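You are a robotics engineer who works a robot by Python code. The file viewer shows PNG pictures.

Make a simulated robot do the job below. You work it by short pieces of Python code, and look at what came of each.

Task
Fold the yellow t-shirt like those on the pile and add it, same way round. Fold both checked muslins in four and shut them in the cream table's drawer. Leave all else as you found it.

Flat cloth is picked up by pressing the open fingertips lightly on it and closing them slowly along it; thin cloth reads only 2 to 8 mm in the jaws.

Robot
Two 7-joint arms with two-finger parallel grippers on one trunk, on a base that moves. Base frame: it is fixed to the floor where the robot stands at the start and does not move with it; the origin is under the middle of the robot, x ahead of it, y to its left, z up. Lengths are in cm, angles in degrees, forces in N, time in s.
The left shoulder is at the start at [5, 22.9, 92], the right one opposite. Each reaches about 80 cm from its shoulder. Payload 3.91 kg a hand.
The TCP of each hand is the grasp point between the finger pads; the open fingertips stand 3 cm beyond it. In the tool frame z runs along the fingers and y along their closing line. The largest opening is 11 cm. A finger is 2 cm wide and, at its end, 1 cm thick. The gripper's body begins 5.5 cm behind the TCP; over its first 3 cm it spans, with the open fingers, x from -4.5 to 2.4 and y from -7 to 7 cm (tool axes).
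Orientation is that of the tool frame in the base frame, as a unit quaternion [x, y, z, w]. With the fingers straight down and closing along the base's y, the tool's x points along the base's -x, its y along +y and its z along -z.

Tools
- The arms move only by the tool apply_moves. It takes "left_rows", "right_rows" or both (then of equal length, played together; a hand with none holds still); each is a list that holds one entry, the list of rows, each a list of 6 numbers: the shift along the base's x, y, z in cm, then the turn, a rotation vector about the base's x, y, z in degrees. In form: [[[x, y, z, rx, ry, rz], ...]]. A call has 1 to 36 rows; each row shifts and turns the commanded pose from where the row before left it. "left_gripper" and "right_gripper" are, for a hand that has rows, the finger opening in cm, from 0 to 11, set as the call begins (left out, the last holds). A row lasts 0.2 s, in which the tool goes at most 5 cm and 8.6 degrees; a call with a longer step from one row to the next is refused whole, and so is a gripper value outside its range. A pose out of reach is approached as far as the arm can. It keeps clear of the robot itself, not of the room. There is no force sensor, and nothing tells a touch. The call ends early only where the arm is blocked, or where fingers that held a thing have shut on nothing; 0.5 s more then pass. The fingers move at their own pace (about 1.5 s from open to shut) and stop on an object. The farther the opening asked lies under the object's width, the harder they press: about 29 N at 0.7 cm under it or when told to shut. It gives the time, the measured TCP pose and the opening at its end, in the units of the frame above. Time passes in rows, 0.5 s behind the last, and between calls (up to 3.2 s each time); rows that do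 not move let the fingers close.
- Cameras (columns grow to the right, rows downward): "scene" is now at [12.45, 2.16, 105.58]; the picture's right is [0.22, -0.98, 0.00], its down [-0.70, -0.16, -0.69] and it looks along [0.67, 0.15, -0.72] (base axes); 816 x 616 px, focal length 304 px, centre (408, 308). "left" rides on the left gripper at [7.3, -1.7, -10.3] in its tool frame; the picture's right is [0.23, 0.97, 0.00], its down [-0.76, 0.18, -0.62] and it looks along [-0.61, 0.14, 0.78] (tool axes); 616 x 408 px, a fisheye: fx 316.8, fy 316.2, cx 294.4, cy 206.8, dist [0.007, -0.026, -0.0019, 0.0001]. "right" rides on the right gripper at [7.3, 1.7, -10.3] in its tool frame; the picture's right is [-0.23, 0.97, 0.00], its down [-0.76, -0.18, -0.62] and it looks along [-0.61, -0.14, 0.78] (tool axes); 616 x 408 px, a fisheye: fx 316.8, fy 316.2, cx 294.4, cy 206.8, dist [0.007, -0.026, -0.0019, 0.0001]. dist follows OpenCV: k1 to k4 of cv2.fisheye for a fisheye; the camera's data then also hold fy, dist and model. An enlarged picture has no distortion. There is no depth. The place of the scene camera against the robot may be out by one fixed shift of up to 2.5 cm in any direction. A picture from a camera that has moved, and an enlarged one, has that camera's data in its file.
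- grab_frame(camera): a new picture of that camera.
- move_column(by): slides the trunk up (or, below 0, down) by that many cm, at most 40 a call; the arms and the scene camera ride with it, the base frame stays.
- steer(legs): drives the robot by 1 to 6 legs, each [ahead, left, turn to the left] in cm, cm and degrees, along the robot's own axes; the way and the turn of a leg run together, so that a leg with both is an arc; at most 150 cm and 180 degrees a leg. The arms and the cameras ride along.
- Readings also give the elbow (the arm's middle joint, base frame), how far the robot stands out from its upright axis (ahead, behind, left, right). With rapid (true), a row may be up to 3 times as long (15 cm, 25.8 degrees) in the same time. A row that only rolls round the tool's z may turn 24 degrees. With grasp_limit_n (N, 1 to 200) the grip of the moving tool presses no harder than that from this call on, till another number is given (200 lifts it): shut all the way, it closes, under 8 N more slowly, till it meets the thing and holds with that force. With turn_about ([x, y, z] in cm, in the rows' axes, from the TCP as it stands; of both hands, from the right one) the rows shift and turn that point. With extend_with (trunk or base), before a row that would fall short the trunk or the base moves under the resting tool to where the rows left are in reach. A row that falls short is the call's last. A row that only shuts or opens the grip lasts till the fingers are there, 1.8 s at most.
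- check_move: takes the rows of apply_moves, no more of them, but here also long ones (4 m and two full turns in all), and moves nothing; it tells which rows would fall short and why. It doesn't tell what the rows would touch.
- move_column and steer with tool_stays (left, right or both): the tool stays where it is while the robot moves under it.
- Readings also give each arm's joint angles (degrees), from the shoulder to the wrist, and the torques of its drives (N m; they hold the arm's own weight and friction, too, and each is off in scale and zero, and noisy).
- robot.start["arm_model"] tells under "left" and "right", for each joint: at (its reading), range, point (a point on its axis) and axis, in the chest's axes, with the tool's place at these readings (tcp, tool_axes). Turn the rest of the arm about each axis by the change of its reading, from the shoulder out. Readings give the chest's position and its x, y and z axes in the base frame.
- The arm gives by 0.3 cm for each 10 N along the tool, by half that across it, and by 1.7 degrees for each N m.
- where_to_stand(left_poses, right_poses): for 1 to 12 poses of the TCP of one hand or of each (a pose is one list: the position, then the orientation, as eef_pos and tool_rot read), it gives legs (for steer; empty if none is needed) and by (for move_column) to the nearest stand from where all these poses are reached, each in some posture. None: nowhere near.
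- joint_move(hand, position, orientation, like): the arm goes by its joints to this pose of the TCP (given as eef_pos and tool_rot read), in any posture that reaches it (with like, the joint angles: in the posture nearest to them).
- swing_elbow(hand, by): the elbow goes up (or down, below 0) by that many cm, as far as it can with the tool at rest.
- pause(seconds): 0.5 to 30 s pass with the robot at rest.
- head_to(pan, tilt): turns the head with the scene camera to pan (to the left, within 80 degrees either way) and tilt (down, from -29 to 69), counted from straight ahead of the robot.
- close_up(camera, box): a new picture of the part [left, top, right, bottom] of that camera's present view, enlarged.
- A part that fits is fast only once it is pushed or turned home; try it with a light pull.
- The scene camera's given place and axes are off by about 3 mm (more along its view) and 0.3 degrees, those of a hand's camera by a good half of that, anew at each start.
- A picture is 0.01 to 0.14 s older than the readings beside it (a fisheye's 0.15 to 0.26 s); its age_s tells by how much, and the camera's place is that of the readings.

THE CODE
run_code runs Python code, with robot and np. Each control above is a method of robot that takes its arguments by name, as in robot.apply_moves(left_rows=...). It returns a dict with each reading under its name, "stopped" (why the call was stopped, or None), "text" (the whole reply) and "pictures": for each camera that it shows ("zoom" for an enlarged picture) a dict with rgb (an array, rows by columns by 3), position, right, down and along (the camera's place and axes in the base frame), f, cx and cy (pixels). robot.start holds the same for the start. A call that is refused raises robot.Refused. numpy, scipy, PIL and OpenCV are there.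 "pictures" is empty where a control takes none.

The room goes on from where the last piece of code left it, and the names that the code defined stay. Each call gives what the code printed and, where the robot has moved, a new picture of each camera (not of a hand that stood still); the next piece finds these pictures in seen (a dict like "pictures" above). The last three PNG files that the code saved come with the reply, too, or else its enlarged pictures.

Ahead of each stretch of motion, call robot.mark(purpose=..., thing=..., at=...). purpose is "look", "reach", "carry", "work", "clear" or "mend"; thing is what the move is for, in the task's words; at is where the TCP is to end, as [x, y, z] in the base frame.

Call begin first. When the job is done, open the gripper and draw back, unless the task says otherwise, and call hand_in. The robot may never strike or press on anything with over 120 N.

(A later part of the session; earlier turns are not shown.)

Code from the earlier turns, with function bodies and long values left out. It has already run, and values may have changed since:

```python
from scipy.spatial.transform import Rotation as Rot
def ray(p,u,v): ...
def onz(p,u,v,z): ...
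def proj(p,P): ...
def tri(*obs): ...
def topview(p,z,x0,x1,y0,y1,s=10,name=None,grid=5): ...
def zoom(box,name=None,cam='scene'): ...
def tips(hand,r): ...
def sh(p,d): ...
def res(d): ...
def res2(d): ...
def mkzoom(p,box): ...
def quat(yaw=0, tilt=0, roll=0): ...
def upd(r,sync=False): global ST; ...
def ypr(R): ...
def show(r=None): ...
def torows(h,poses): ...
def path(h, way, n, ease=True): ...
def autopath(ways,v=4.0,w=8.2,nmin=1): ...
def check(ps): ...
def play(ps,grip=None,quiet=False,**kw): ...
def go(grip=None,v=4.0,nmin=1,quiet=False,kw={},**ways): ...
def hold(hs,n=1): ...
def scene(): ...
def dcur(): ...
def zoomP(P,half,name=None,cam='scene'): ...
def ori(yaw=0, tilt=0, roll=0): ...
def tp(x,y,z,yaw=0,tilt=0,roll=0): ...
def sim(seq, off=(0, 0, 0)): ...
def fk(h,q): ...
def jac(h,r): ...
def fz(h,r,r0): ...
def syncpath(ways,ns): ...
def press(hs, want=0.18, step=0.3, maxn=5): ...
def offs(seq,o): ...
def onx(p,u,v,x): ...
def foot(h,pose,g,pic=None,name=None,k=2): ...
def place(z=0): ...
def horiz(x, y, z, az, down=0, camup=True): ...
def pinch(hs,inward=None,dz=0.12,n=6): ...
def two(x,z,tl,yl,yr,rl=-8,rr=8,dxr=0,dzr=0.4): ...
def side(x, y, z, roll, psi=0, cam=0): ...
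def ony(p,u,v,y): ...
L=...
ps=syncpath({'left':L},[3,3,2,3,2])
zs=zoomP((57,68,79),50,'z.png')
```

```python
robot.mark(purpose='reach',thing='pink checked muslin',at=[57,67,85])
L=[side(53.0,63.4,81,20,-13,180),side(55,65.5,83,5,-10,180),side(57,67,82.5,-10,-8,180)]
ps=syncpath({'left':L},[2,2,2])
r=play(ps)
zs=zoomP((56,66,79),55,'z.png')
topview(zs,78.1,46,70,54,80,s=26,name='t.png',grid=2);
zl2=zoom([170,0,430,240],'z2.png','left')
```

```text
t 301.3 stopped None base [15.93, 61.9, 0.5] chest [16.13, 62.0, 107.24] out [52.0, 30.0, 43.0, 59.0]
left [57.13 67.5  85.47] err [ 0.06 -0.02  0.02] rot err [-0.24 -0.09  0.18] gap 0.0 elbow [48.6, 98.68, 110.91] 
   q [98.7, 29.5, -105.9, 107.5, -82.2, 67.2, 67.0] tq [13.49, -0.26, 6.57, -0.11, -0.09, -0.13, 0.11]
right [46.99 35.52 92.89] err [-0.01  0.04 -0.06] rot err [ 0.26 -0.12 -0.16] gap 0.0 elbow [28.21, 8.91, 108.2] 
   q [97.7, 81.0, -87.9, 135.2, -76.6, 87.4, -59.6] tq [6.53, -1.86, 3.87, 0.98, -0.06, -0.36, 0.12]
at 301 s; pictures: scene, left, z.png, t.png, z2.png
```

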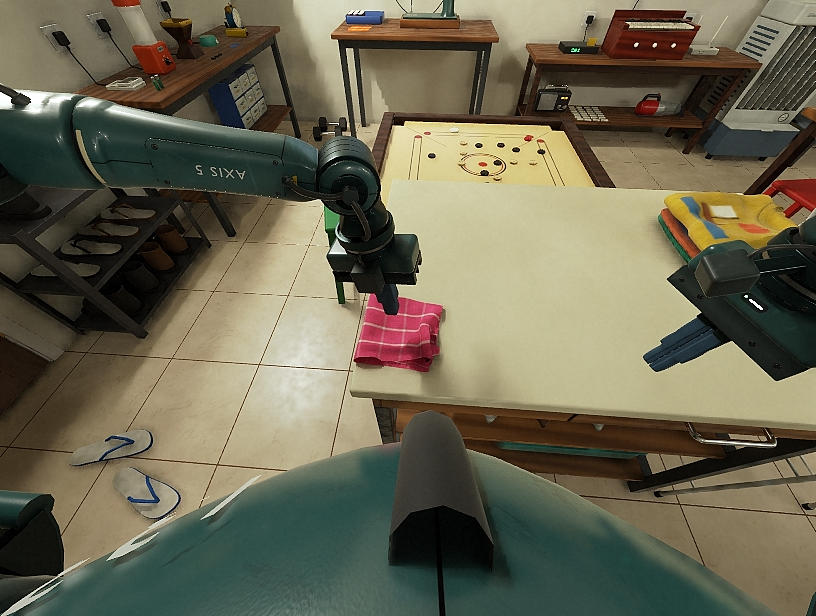

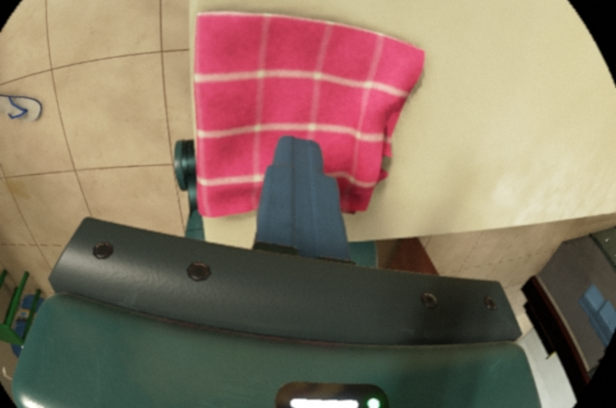

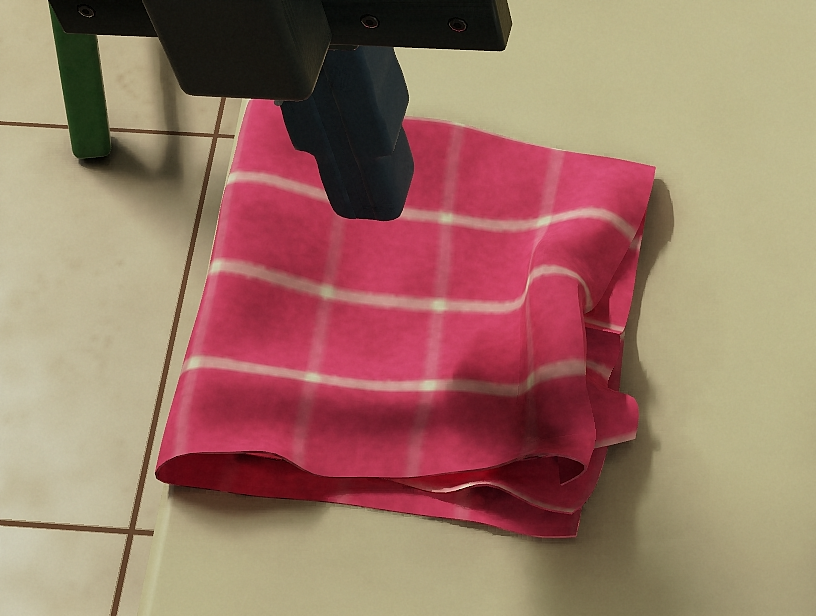

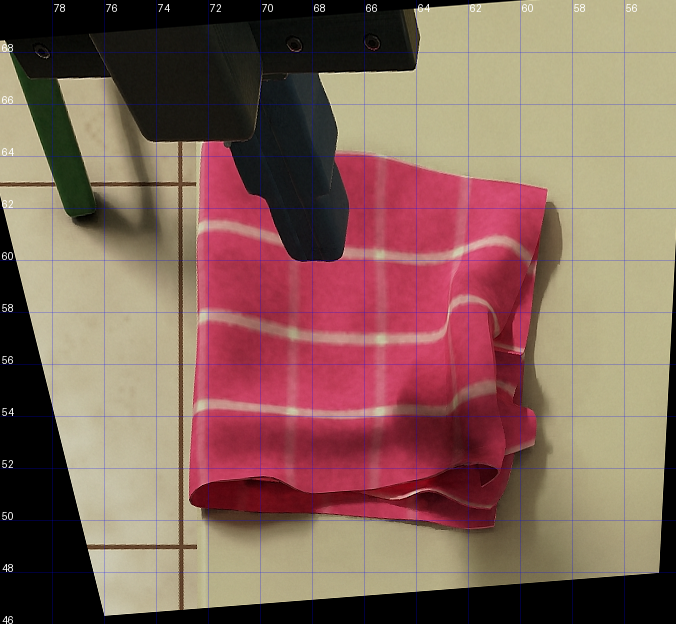

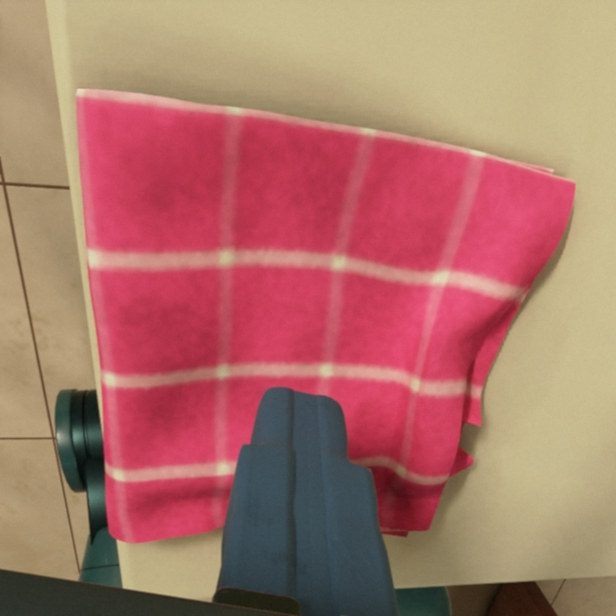

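```python
robot.mark(purpose='work',thing='pink checked muslin',at=[57.2,71.7,81.1])
L=[side(57.1,67.7,79.2,-10,-4,180),side(57.1,67.9,78.12,-10,-3,180),side(57.1,69.5,78.12,-10,-3,180),side(57.1,71.1,78.12,-10,-3,180)]
ps=syncpath({'left':L},[2,2,2,2])
r=play(ps)
zs=zoomP((56,68,79),55,'z.png')
topview(zs,78.1,46,70,54,80,s=26,name='t.png',grid=2);
```

```text
t 303.3 stopped None base [15.93, 61.9, 0.5] chest [16.13, 62.02, 107.22] out [52.0, 30.0, 46.0, 59.0]
left [57.16 71.63 81.06] err [ 0.03  0.01 -0.01] rot err [-0.21 -0.04 -0.1 ] gap 0.0 elbow [47.08, 101.7, 109.1] 
   q [95.7, 35.6, -110.8, 109.6, -87.5, 62.4, 68.3] tq [13.26, -0.02, 5.89, 0.15, 0.01, -0.05, 0.09]
right [46.99 35.53 92.89] err [-0.01  0.05 -0.06] rot err [ 0.2  -0.22 -0.16] gap 0.0 elbow [28.21, 8.91, 108.2] 
   q [97.7, 81.0, -87.9, 135.2, -76.6, 87.5, -59.6] tq [6.38, -0.98, 3.84, 0.65, 0.04, -0.35, 0.08]
at 303 s; pictures: scene, left, z.png, t.png
```

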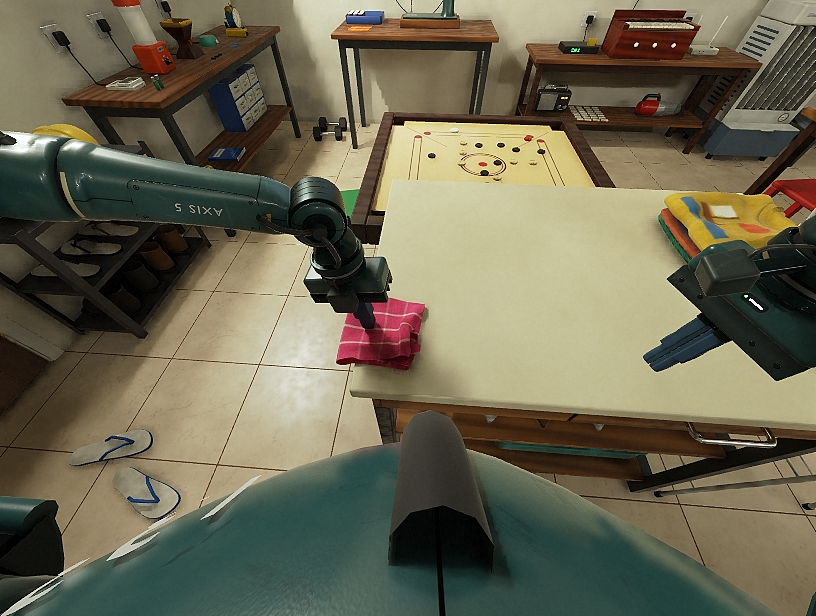

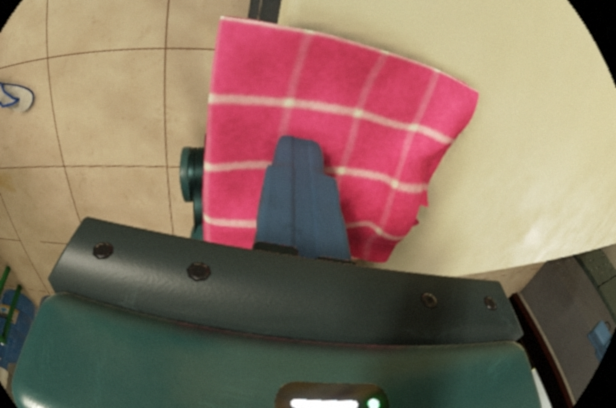

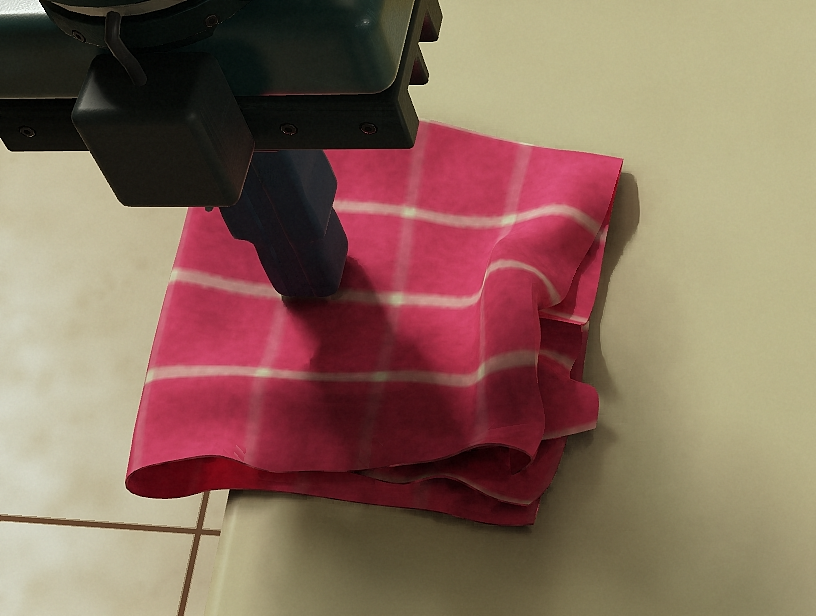

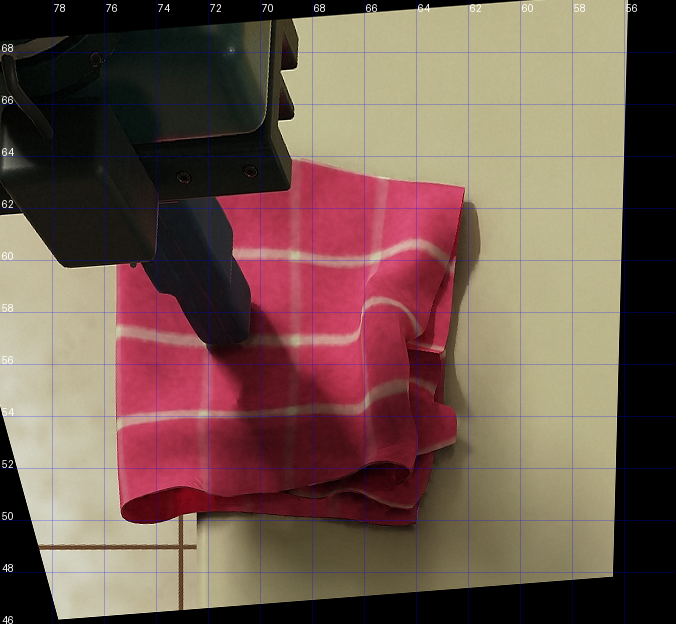

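```python
robot.mark(purpose='reach',thing='pink checked muslin',at=[57.2,76.1,77.6])
L=[side(57.1,71.5,80.2,-18,-3,180),side(57.1,75.3,82,-45,-2,180),side(57.2,78.8,80,-75,-1,180),side(57.2,77.5,77.5,-90,0,180)]
ps=syncpath({'left':L},[2,4,4,3])
print(check(ps))
r=play({'left':ps['left'][:2]},quiet=True)
r=play({'left':ps['left'][2:]},grip={'left':4.6})
zl2=zoom([190,0,430,240],'z2.png','left')
zs=zoomP((56,72,78),55,'z.png')
```

```text
every row is in reach
t 306.8 stopped None base [15.93, 61.9, 0.5] chest [16.14, 62.02, 107.23] out [52.0, 30.0, 54.0, 59.0]
left [57.27 80.5  77.42] err [ 0.07  0.   -0.08] rot err [-0.16 -0.24 -0.24] gap 4.59 elbow [34.49, 109.68, 94.1] 
   q [45.2, 56.1, -81.7, 80.2, -5.3, 66.7, -36.0] tq [10.28, 5.23, 5.66, 2.38, 0.71, 0.54, 0.03]
right [47.   35.54 92.89] err [ 0.    0.06 -0.06] rot err [ 0.2  -0.22 -0.16] gap 0.0 elbow [28.21, 8.91, 108.2] 
   q [97.7, 81.0, -87.9, 135.2, -76.6, 87.5, -59.6] tq [6.26, -1.45, 3.84, 0.64, -0.02, -0.34, 0.13]
at 307 s; pictures: scene, left, z2.png, z.png
```

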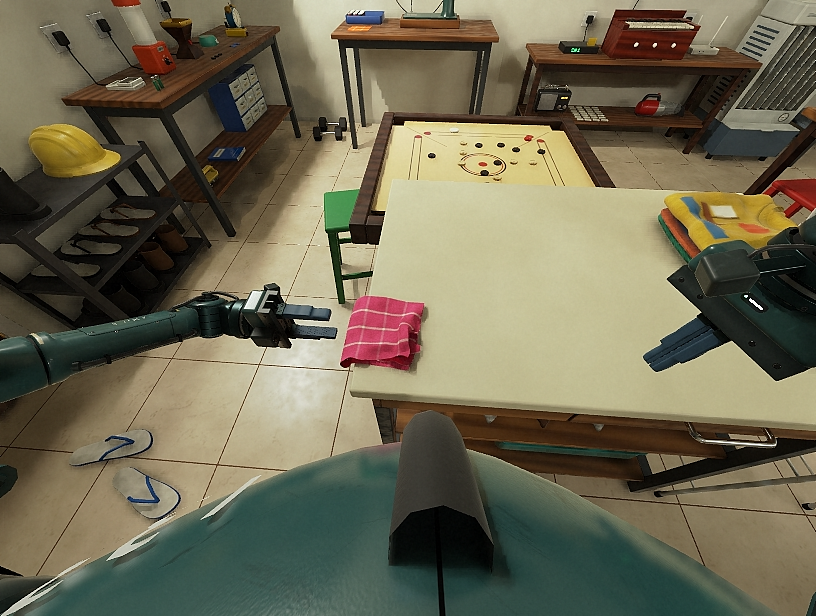

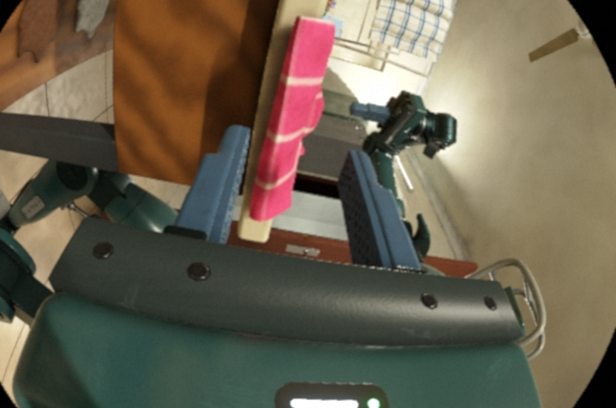

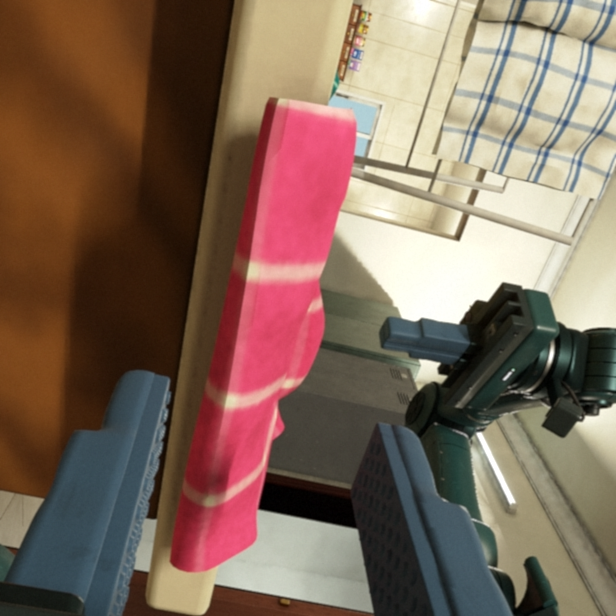

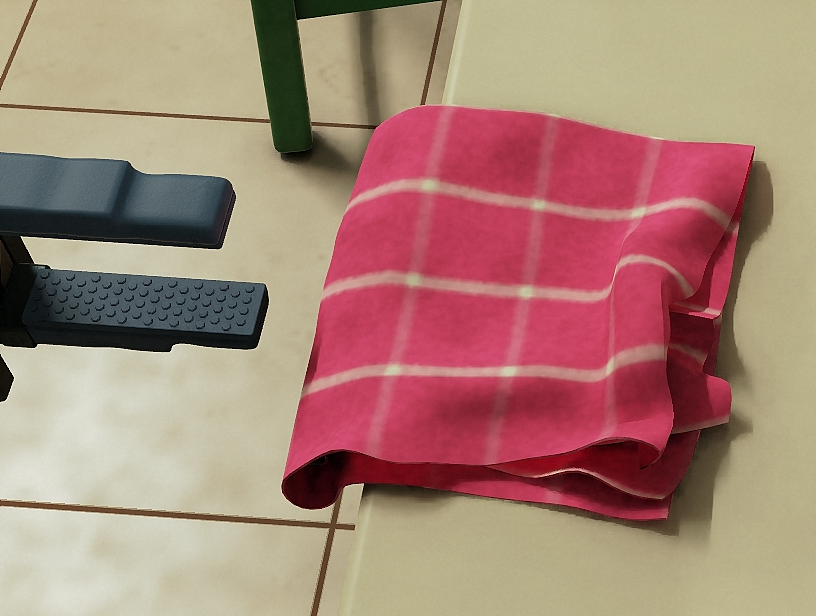

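```python
print(ony(zl2,208,395,74.3).round(2),ony(zl2,290,385,72.4).round(2))
L=[side(57.0,y,z,-90,0,180) for y,z in [(76.3,77.4),(74.6,77.35),(73.4,77.35),(72.95,77.4)]]
r=play({'left':L},quiet=True)
L=[side(57.0,72.95,z,-90,0,180) for z in [77.6,77.8,78.0,78.0,78.0,78.0,78.0,78.0]]
r=play({'left':L},grip={'left':0},grasp_limit_n=20)
zl2=zoom([190,0,430,240],'z2.png','left')
zs=zoomP((56,72,78),55,'z.png')
```

```text
[56.35 74.3  76.03] [56.3  72.4  78.46]
t 309.7 stopped None base [15.93, 61.9, 0.5] chest [16.13, 62.02, 107.23] out [52.0, 30.0, 53.0, 59.0]
left [57.09 75.97 77.94] err [ 0.09  0.02 -0.06] rot err [ 0.16 -0.24 -0.24] gap 0.31 elbow [35.28, 108.81, 93.32] 
   q [45.2, 53.4, -81.4, 85.3, -6.5, 59.0, -34.6] tq [10.54, 4.21, 5.9, 3.11, 0.68, 0.47, 0.06]
right [46.99 35.54 92.89] err [-0.01  0.06 -0.06] rot err [ 0.2  -0.22 -0.16] gap 0.0 elbow [28.21, 8.91, 108.2] 
   q [97.7, 81.0, -87.9, 135.2, -76.6, 87.5, -59.6] tq [6.27, -0.56, 4.09, 0.79, -0.03, -0.33, 0.18]
at 310 s; pictures: scene, left, z2.png, z.png
```

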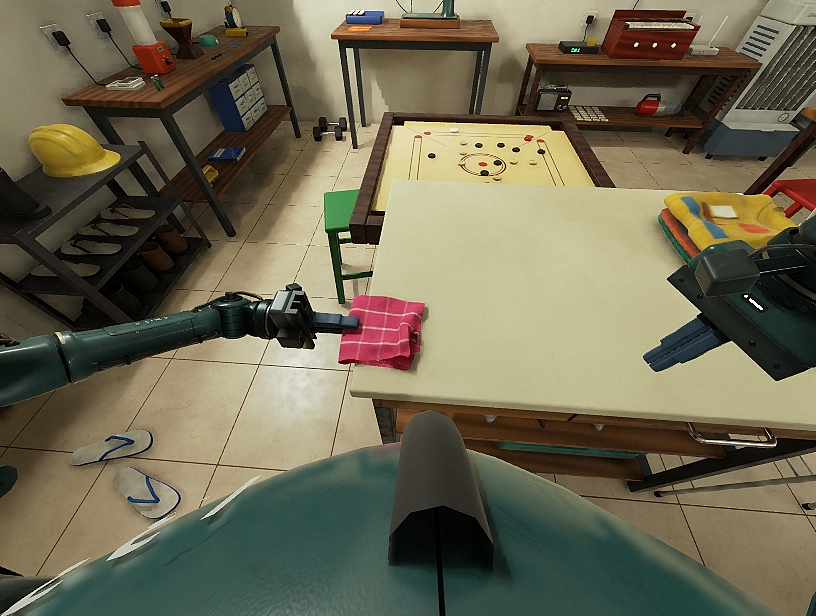

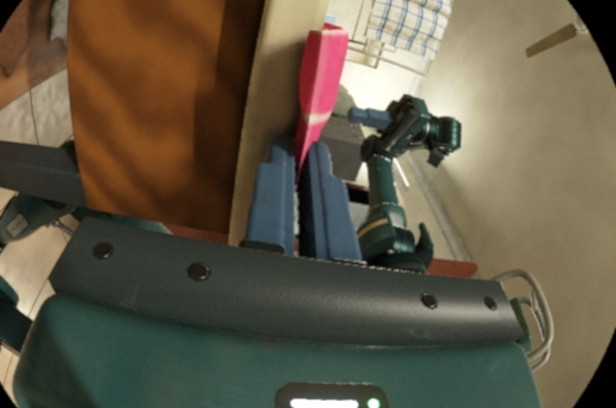

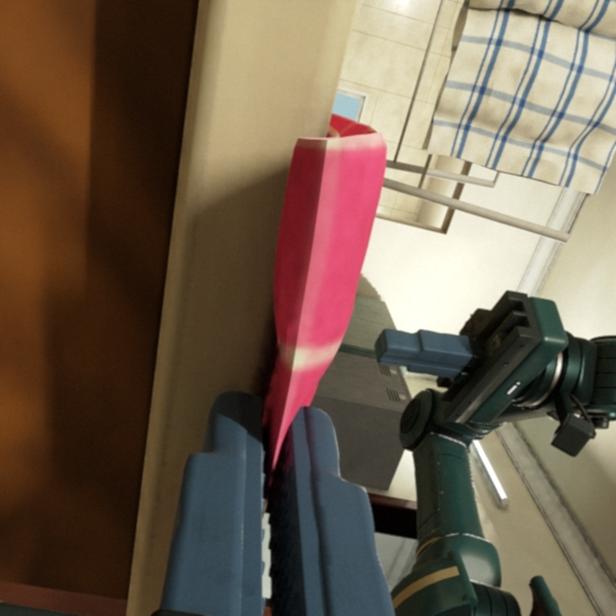

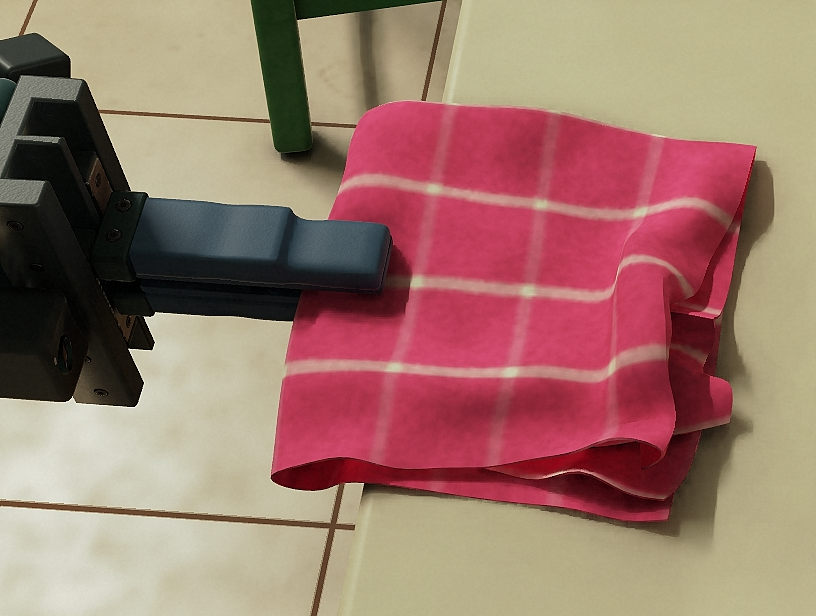

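```python
robot.mark(purpose='carry',thing='pink checked muslin',at=[55,70,94])
L=[side(57,73.6,80.5,-80,0,180),side(56.5,72.5,86,-50,0,180),side(55,70,91.5,-15,0,180)]
ps=syncpath({'left':L},[3,4,5])
print(check(ps))
r=play(ps)
zs=zoomP((55,69,86),80,'z.png')
pl=robot.grab_frame(camera='left')['pictures']['left'];pr=robot.grab_frame(camera='right')['pictures']['right']
a=topview(pl,0,-80,60,-40,140,s=4);b=topview(pr,0,-80,60,-40,140,s=4)
topview(pl,0,-80,60,-40,140,s=4,name='t.png',grid=20);topview(pr,0,-80,60,-40,140,s=4,name='t2.png',grid=20);
```

```text
every row is in reach
t 313.2 stopped None base [15.93, 61.9, 0.5] chest [16.13, 62.0, 107.09] out [49.0, 30.0, 48.0, 59.0]
left [54.98 70.75 94.36] err [-0.02 -0.03 -0.04] rot err [-0.06  0.14  0.21] gap 0.31 elbow [43.8, 103.1, 117.81] 
   q [116.5, 38.9, -109.9, 116.1, -67.2, 64.9, 70.0] tq [12.45, -1.1, 6.17, -1.41, -0.12, -0.29, 0.1]
right [46.99 35.54 92.89] err [-0.01  0.06 -0.06] rot err [ 0.2  -0.22 -0.16] gap 0.0 elbow [28.17, 8.9, 108.1] 
   q [97.9, 81.0, -87.8, 135.2, -76.4, 87.7, -59.6] tq [6.71, -0.64, 3.59, 0.16, -0.05, -0.37, 0.05]
at 315 s; pictures: scene, left, z.png, t.png, t2.png
```

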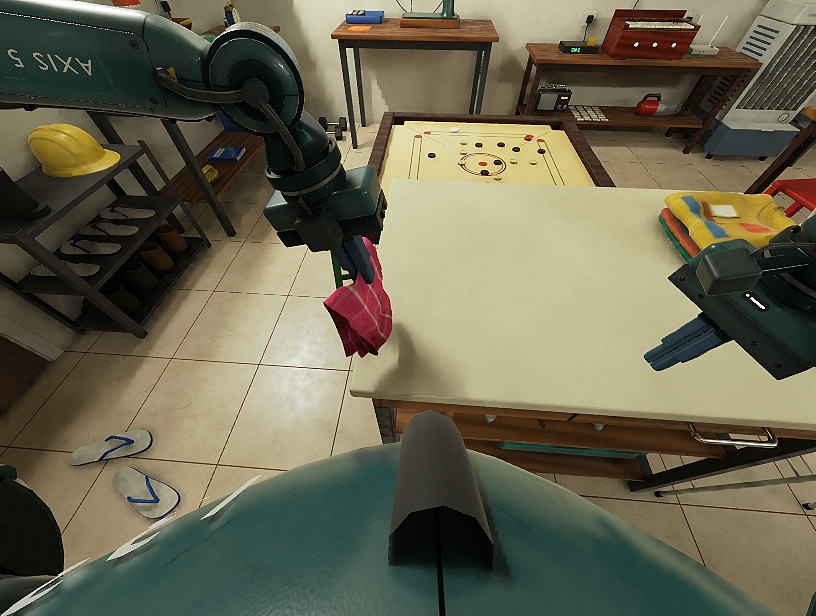

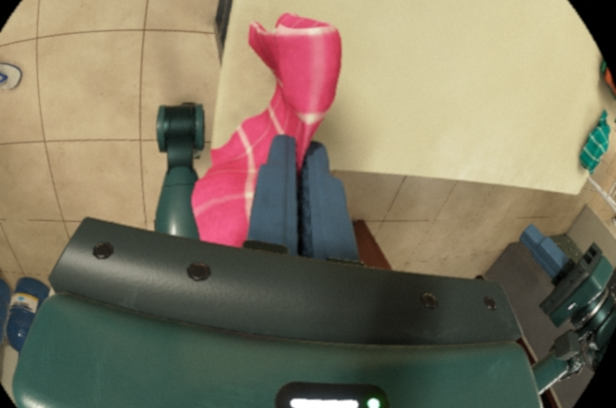

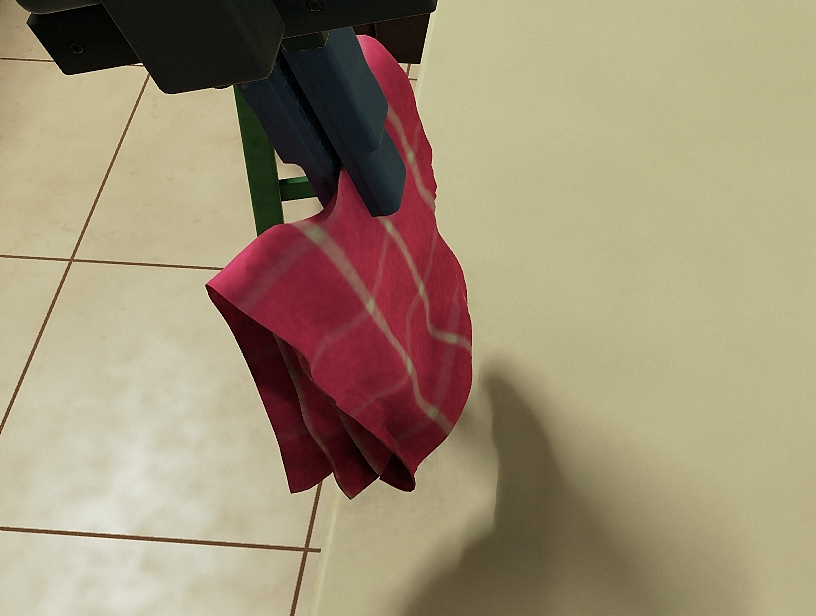

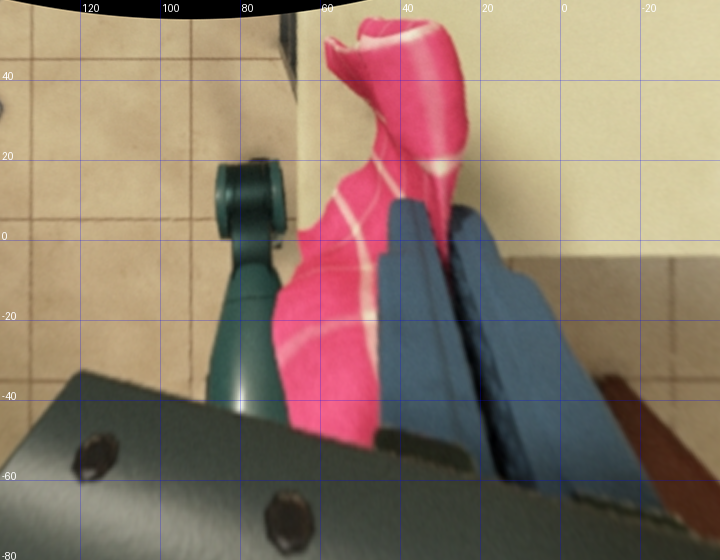

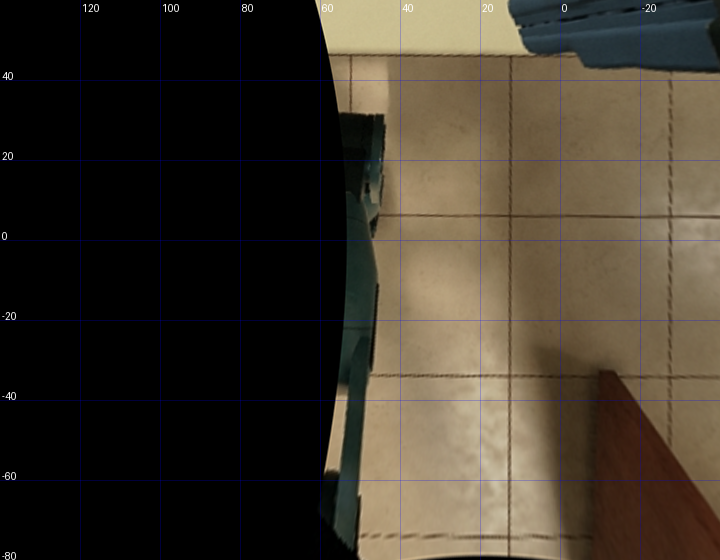

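```python
robot.mark(purpose='carry',thing='pink checked muslin',at=[37,45,94])
r=upd(robot.steer(legs=[[-18,-25.5,0]]),True);show()
p=scene()
zs=zoomP((46,11.6,70),45,'z.png')
```

```text
t 317.4 stopped None base [-1.85, 35.97, 0.1] chest [-1.78, 36.49, 107.08] out [49.0, 30.0, 48.0, 59.0]
left [37.14 45.08 94.34] err [0. 0. 0.] rot err [0. 0. 0.] gap 0.31 elbow [26.0, 77.51, 117.8] 
   q [116.5, 39.0, -109.9, 116.0, -67.3, 64.8, 69.9] tq [11.41, -0.35, 6.29, -1.76, 0.1, -0.24, 0.03]
right [29.02  9.9  92.89] err [0. 0. 0.] rot err [0. 0. 0.] gap 0.0 elbow [10.1, -16.71, 108.1] 
   q [97.9, 81.0, -87.8, 135.2, -76.4, 87.6, -59.6] tq [6.84, -1.53, 3.64, 0.44, -0.03, -0.29, 0.09]
at 319 s; pictures: scene, right, left, z.png
```

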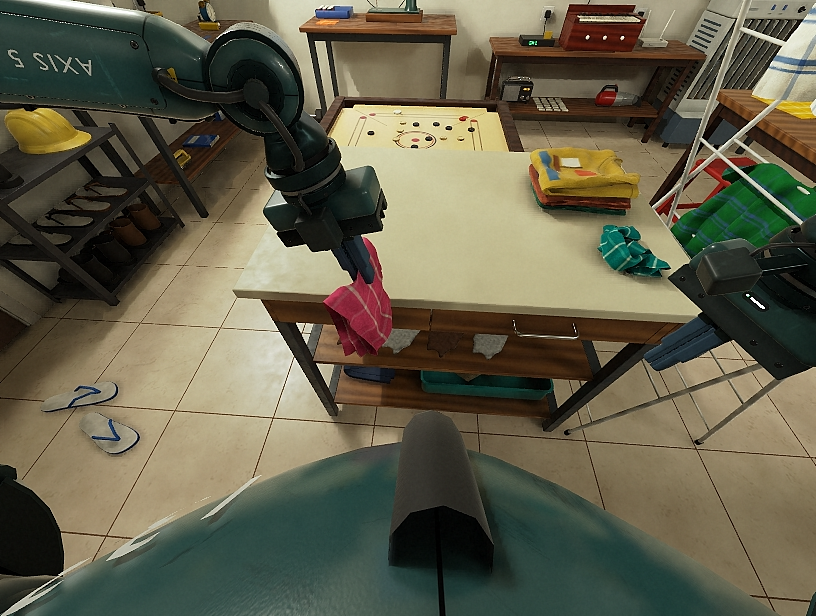

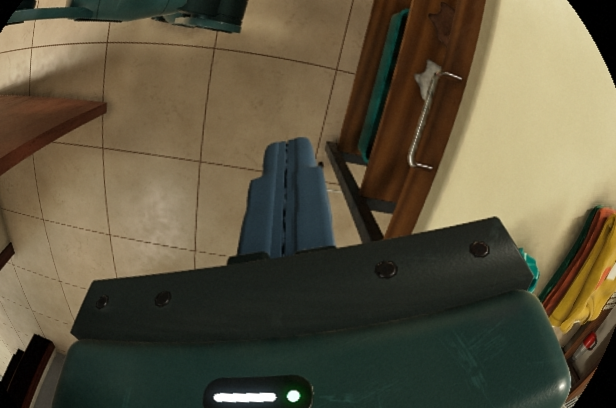

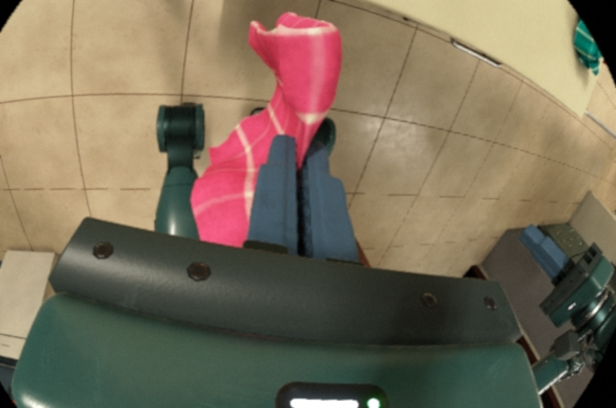

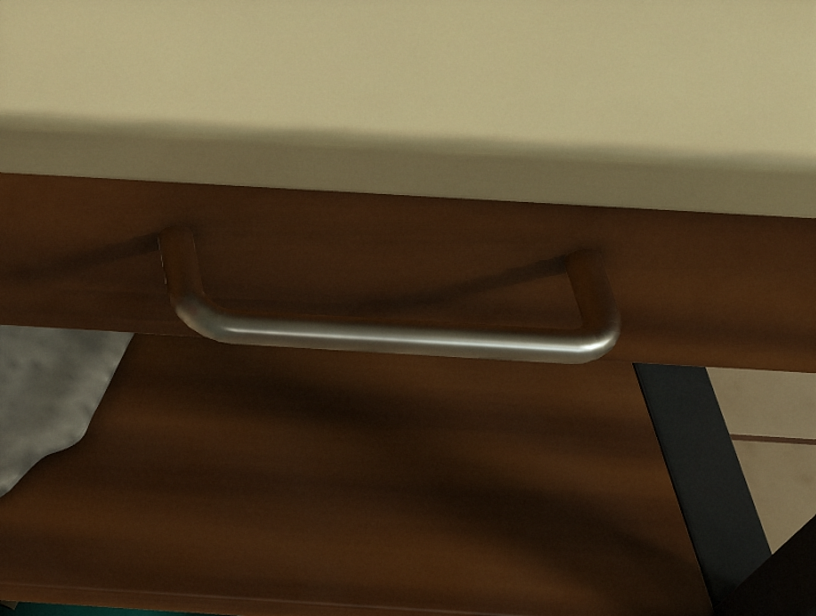

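```python
zr=zoom([370,50,500,180],'z2.png','right')
```

```text
at 319 s; pictures: z2.png
```

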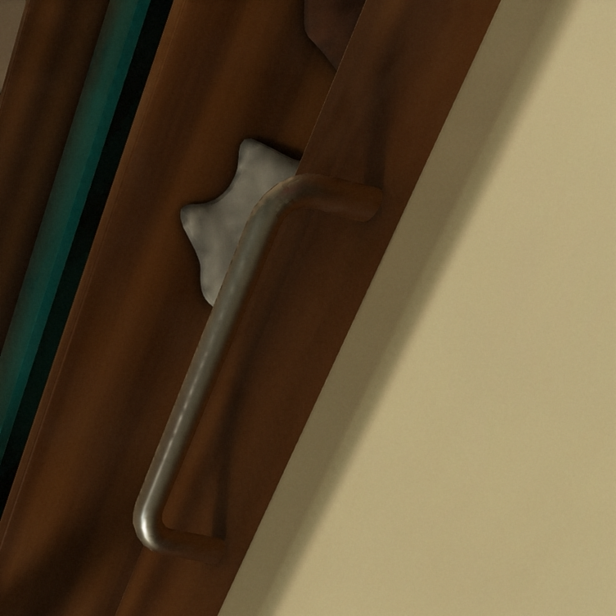

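```python
print('bendL',tri((zs,197,318),(zr,283,192)),'bendR',tri((zs,600,343),(zr,150,536)))
print('footL',tri((zs,177,238),(zr,372,205)),'footR',tri((zs,587,262),(zr,222,550)))
def hp(x,y,z,tilt,yaw=-90,psi=0):
    R=Rot.from_euler('z',psi,degrees=True)*ori(yaw,tilt,0);return (np.array([x,y,z],float)-3*R.as_matrix()[:,2],R)
for tilt in (60,70):
  for yaw in (-90,90):
    print(tilt,yaw,sim([{'right':s} for s in [hp(34,10.5,82,35,-80 if yaw<0 else 0),hp(41,11,73,tilt,yaw),hp(47,11,69.3,tilt,yaw),hp(35,11,69.3,tilt,yaw),hp(24,11,69.3,tilt,yaw)]]))
```

```text
bendL (array([46.31, 17.19, 68.41]), [0.04, 0.04]) bendR (array([47.23,  4.7 , 67.07]), [0.03, 0.03])
footL (array([49.33, 17.39, 68.43]), [0.06, 0.06]) footR (array([49.65,  4.92, 68.05]), [0.08, 0.08])
60 -90 right hand would fall short: row 1, 2, 3, 4, 5 (row 1: joint 4 at its end (1 is at the shoulder); short by 4.9 cm and 21.0 degrees; another posture of the arm reaches the last pose; with extend_with the robot looks for a place from which the rows are in reach)
60 90 right hand would fall short: row 1, 2, 3, 4, 5 (row 1: joint 4 at its end (1 is at the shoulder); short by 4.6 cm and 40.0 degrees; another posture of the arm reaches the last pose; with extend_with the robot looks for a place from which the rows are in reach)
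70 -90 right hand would fall short: row 1, 2, 3, 4, 5 (row 1: joint 4 at its end (1 is at the shoulder); short by 4.9 cm and 21.0 degrees; another posture of the arm reaches the last pose; with extend_with the robot looks for a place from which the rows are in reach)
70 90 right hand would fall short: row 1, 2, 3, 4, 5 (row 1: joint 4 at its end (1 is at the shoulder); short by 4.6 cm and 40.0 degrees; another posture of the arm reaches the last pose; with extend_with the robot looks for a place from which the rows are in reach)
at 319 s; pictures: scene
```

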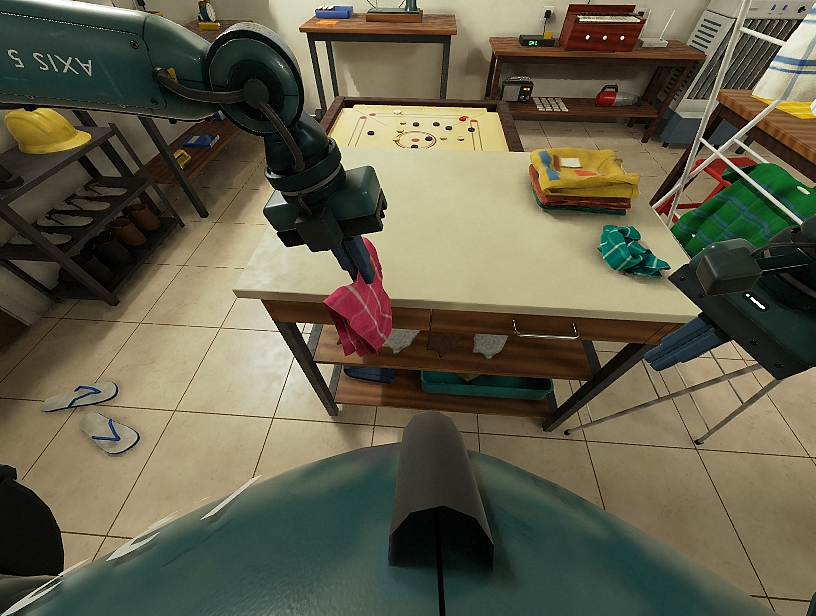

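```python
print(robot.start['arm_model']['right'] if False else [ (j['range']) for j in robot.start['arm_model']['right']['joints']] if 'joints' in robot.start['arm_model']['right'] else robot.start['arm_model']['right'].keys())
for tilt in (60,75):
  for psi in (0,20):
    print(tilt,psi,sim([{'right':s} for s in [hp(35,10,80,12,-75),hp(39,10.5,73,35,-85),hp(42,11,71,tilt,-90,psi),hp(47,11.6,69.3,tilt,-90,psi),hp(35,11.6,69.3,tilt,-90,psi),hp(24,11.6,69.3,tilt,-90,psi)]]))
```

```text
dict_keys(['at', 'range', 'point', 'axis', 'slides', 'tcp', 'tool_axes'])
60 0 right hand would fall short: row 3, 4, 5, 6 (row 3: joint 5 at its end (1 is at the shoulder); short by 3.2 cm and 22.0 degrees; another posture of the arm reaches the last pose; with extend_with the robot looks for a place from which the rows are in reach)
60 20 every row is in reach
75 0 right hand would fall short: row 3, 4, 5, 6 (row 3: joint 5 at its end (1 is at the shoulder); short by 3.8 cm and 37.0 degrees; another posture of the arm reaches the last pose; with extend_with the robot looks for a place from which the rows are in reach)
75 20 every row is in reach
at 319 s; pictures: scene
```

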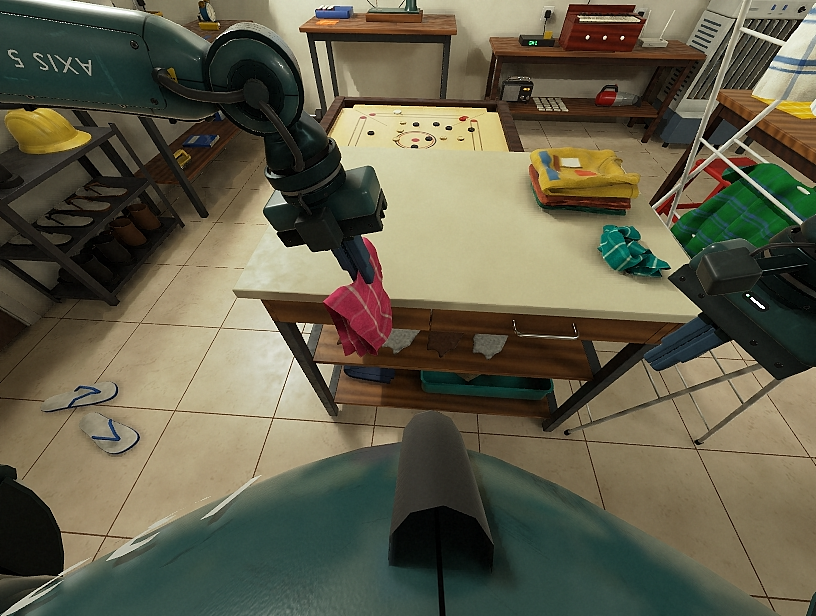

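```python
print(robot.start['arm_model']['right']['range'])
def hb(x,y,z,tilt,sk,yaw=-90):
    R=ori(yaw,tilt,0)
    for s in(1,-1):
        R2=R*Rot.from_euler('y',s*sk,degrees=True)
        if R2.as_matrix()[1,2]*np.sign(sk if sk else 1)>=-1e-9: break
    return (np.array([x,y,z],float)-3*R2.as_matrix()[:,2],R2)
W=[hp(35,9.5,81,12,-75),hb(38.5,9.3,74.5,38,18),hb(40.8,9.6,72.3,60,20)]
ps=autopath({'right':W},v=3.5)
ps2={'right':ps['right']+[hb(46.8,12.1,69.1,60,20),hb(35,12.1,69.1,60,20),hb(23,12.1,69.1,60,20)]}
print(len(ps['right']),check(ps2))
```

```text
[[-66.0, 170.0], [-23.0, 147.0], [-147.0, 147.0], [2.0, 144.0], [-164.0, 164.0], [-115.0, 115.0], [-172.0, 172.0]]
12 every row is in reach
at 319 s; pictures: scene
```

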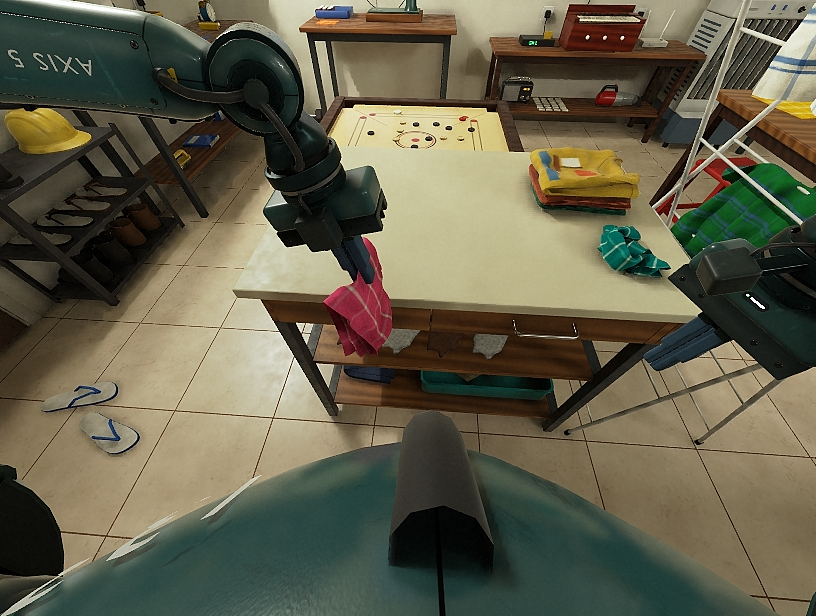

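```python
robot.mark(purpose='reach',thing='drawer of the cream table',at=[44.4,11.1,70.5])
r=play(ps,grip={'right':4.0},grasp_limit_n=200)
zr2=zoom([130,0,430,230],'z2.png','right')
zs2=zoomP((46,11.6,70),45,'z.png')
```

```text
t 323.7 stopped None base [-1.86, 35.94, 0.1] chest [-1.82, 36.46, 107.08] out [49.0, 30.0, 48.0, 53.0]
left [37.12 45.05 94.36] err [-0.02 -0.03  0.02] rot err [ 0.   -0.1   0.13] gap 0.31 elbow [26.0, 77.51, 117.8] 
   q [116.6, 39.0, -109.9, 116.0, -67.3, 64.8, 69.9] tq [11.86, -0.8, 6.31, -1.87, 0.09, -0.15, 0.04]
right [38.32  8.52 73.69] err [-0.04 -0.05 -0.02] rot err [-0.07  0.05 -0.01] gap 4.01 elbow [-4.62, -9.2, 87.49] 
   q [-27.4, 47.4, -3.0, 121.3, -145.3, 22.0, -73.8] tq [2.8, 6.77, 3.22, 6.34, -0.29, -1.04, 0.16]
at 324 s; pictures: scene, right, z2.png, z.png
```

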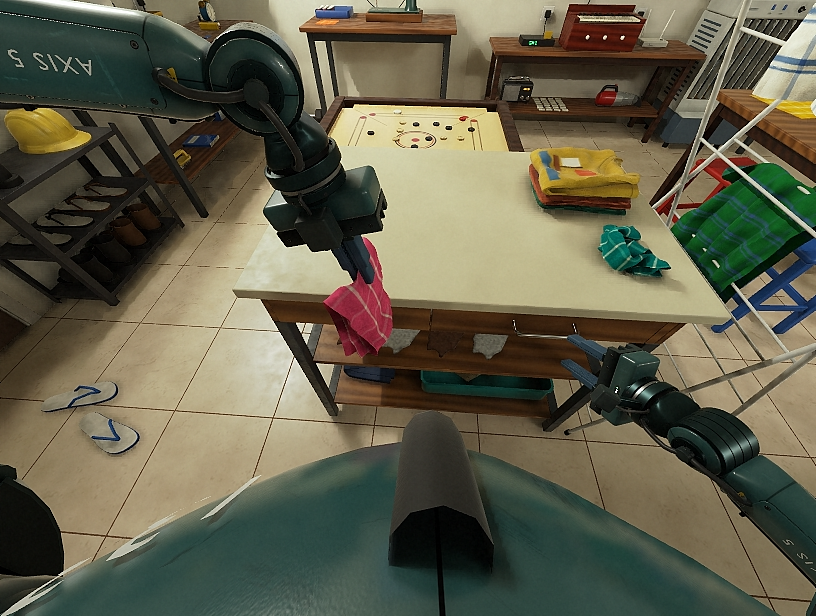

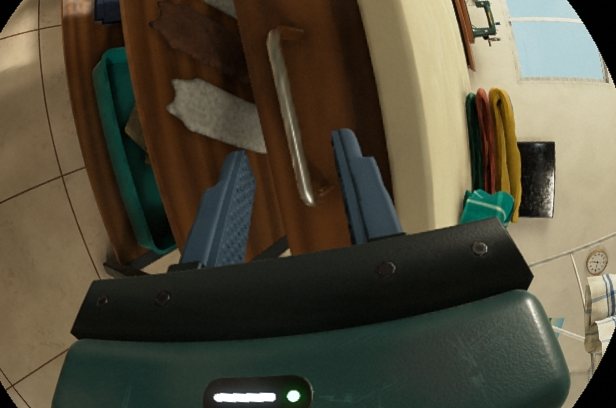

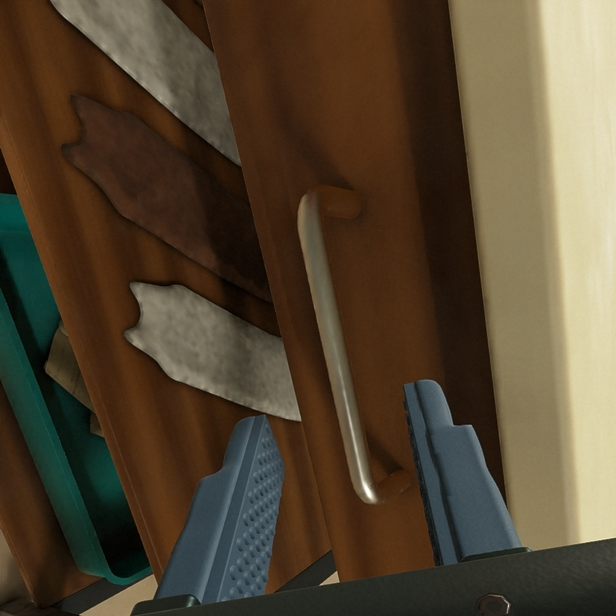

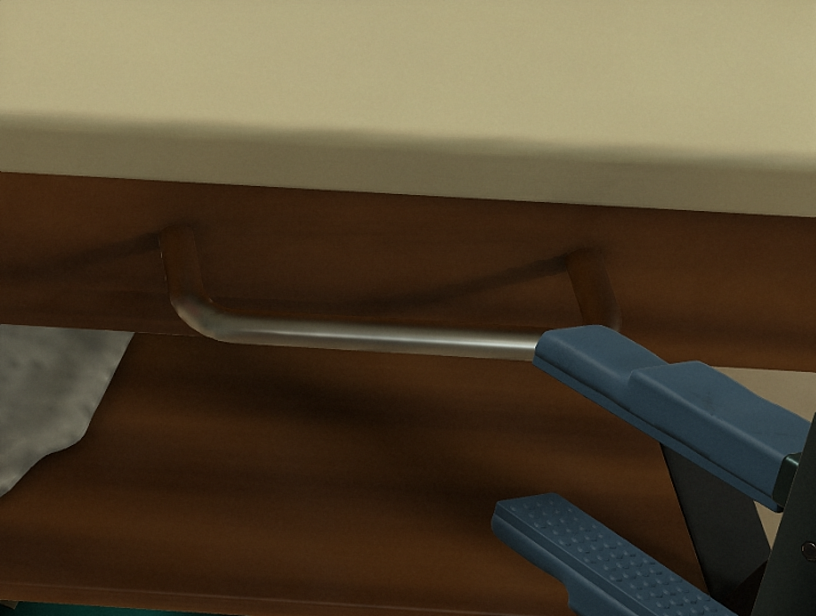

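```python
print('bendL',tri((zr2,311,205),(zr,283,192)),'bendR',tri((zr2,369,494),(zr,150,536)))
print('footL',tri((zr2,353,205),(zr,372,205)),'footR',tri((zr2,402,481),(zr,222,550)))
print('bendL s',tri((zr2,311,205),(zs,197,318)),'bendR s',tri((zr2,369,494),(zs,600,343)))
```

```text
bendL (array([46.  , 17.03, 69.05]), [0.13, 0.13]) bendR (array([46.32,  5.15, 68.74]), [0.0, 0.0])
footL (array([49.09, 17.26, 69.  ]), [0.12, 0.12]) footR (array([49.21,  4.96, 68.84]), [0.2, 0.2])
bendL s (array([46.39, 17.14, 68.63]), [0.18, 0.18]) bendR s (array([46.36,  5.32, 68.56]), [0.24, 0.24])
at 324 s; pictures: none, as the robot has not moved
```

```python
W=[hb(43.8,10.3,70.1,60,20),hb(47.05,11.6,68.25,60,20)]
ps=syncpath({'right':W},[2,3])
r=play(ps,grip={'right':2.8},quiet=True)
r=play(hold(['right'],1),grip={'right':0})
zr2=zoom([190,40,410,230],'z2.png','right')
zs2=zoomP((46,11.6,70),45,'z.png')
```

```text
t 327.1 stopped None base [-1.86, 35.94, 0.1] chest [-1.82, 36.47, 107.05] out [50.0, 30.0, 48.0, 50.0]
left [37.1  45.06 94.34] err [-0.04 -0.02  0.  ] rot err [0.   0.02 0.11] gap 0.31 elbow [26.0, 77.51, 117.8] 
   q [116.6, 39.0, -109.9, 116.0, -67.2, 64.9, 69.9] tq [11.93, -0.88, 6.23, -1.58, 0.02, -0.26, 0.07]
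right [44.71 10.64 69.92] err [0.1  0.07 0.26] rot err [-0.03 -0.17 -0.02] gap 0.99 elbow [1.5, -6.5, 83.41] 
   q [-9.1, 41.2, -15.8, 106.9, -145.0, 22.2, -77.9] tq [3.78, 6.11, 1.9, 5.2, -0.03, -0.35, 0.07]
at 327 s; pictures: scene, right, z2.png, z.png
```

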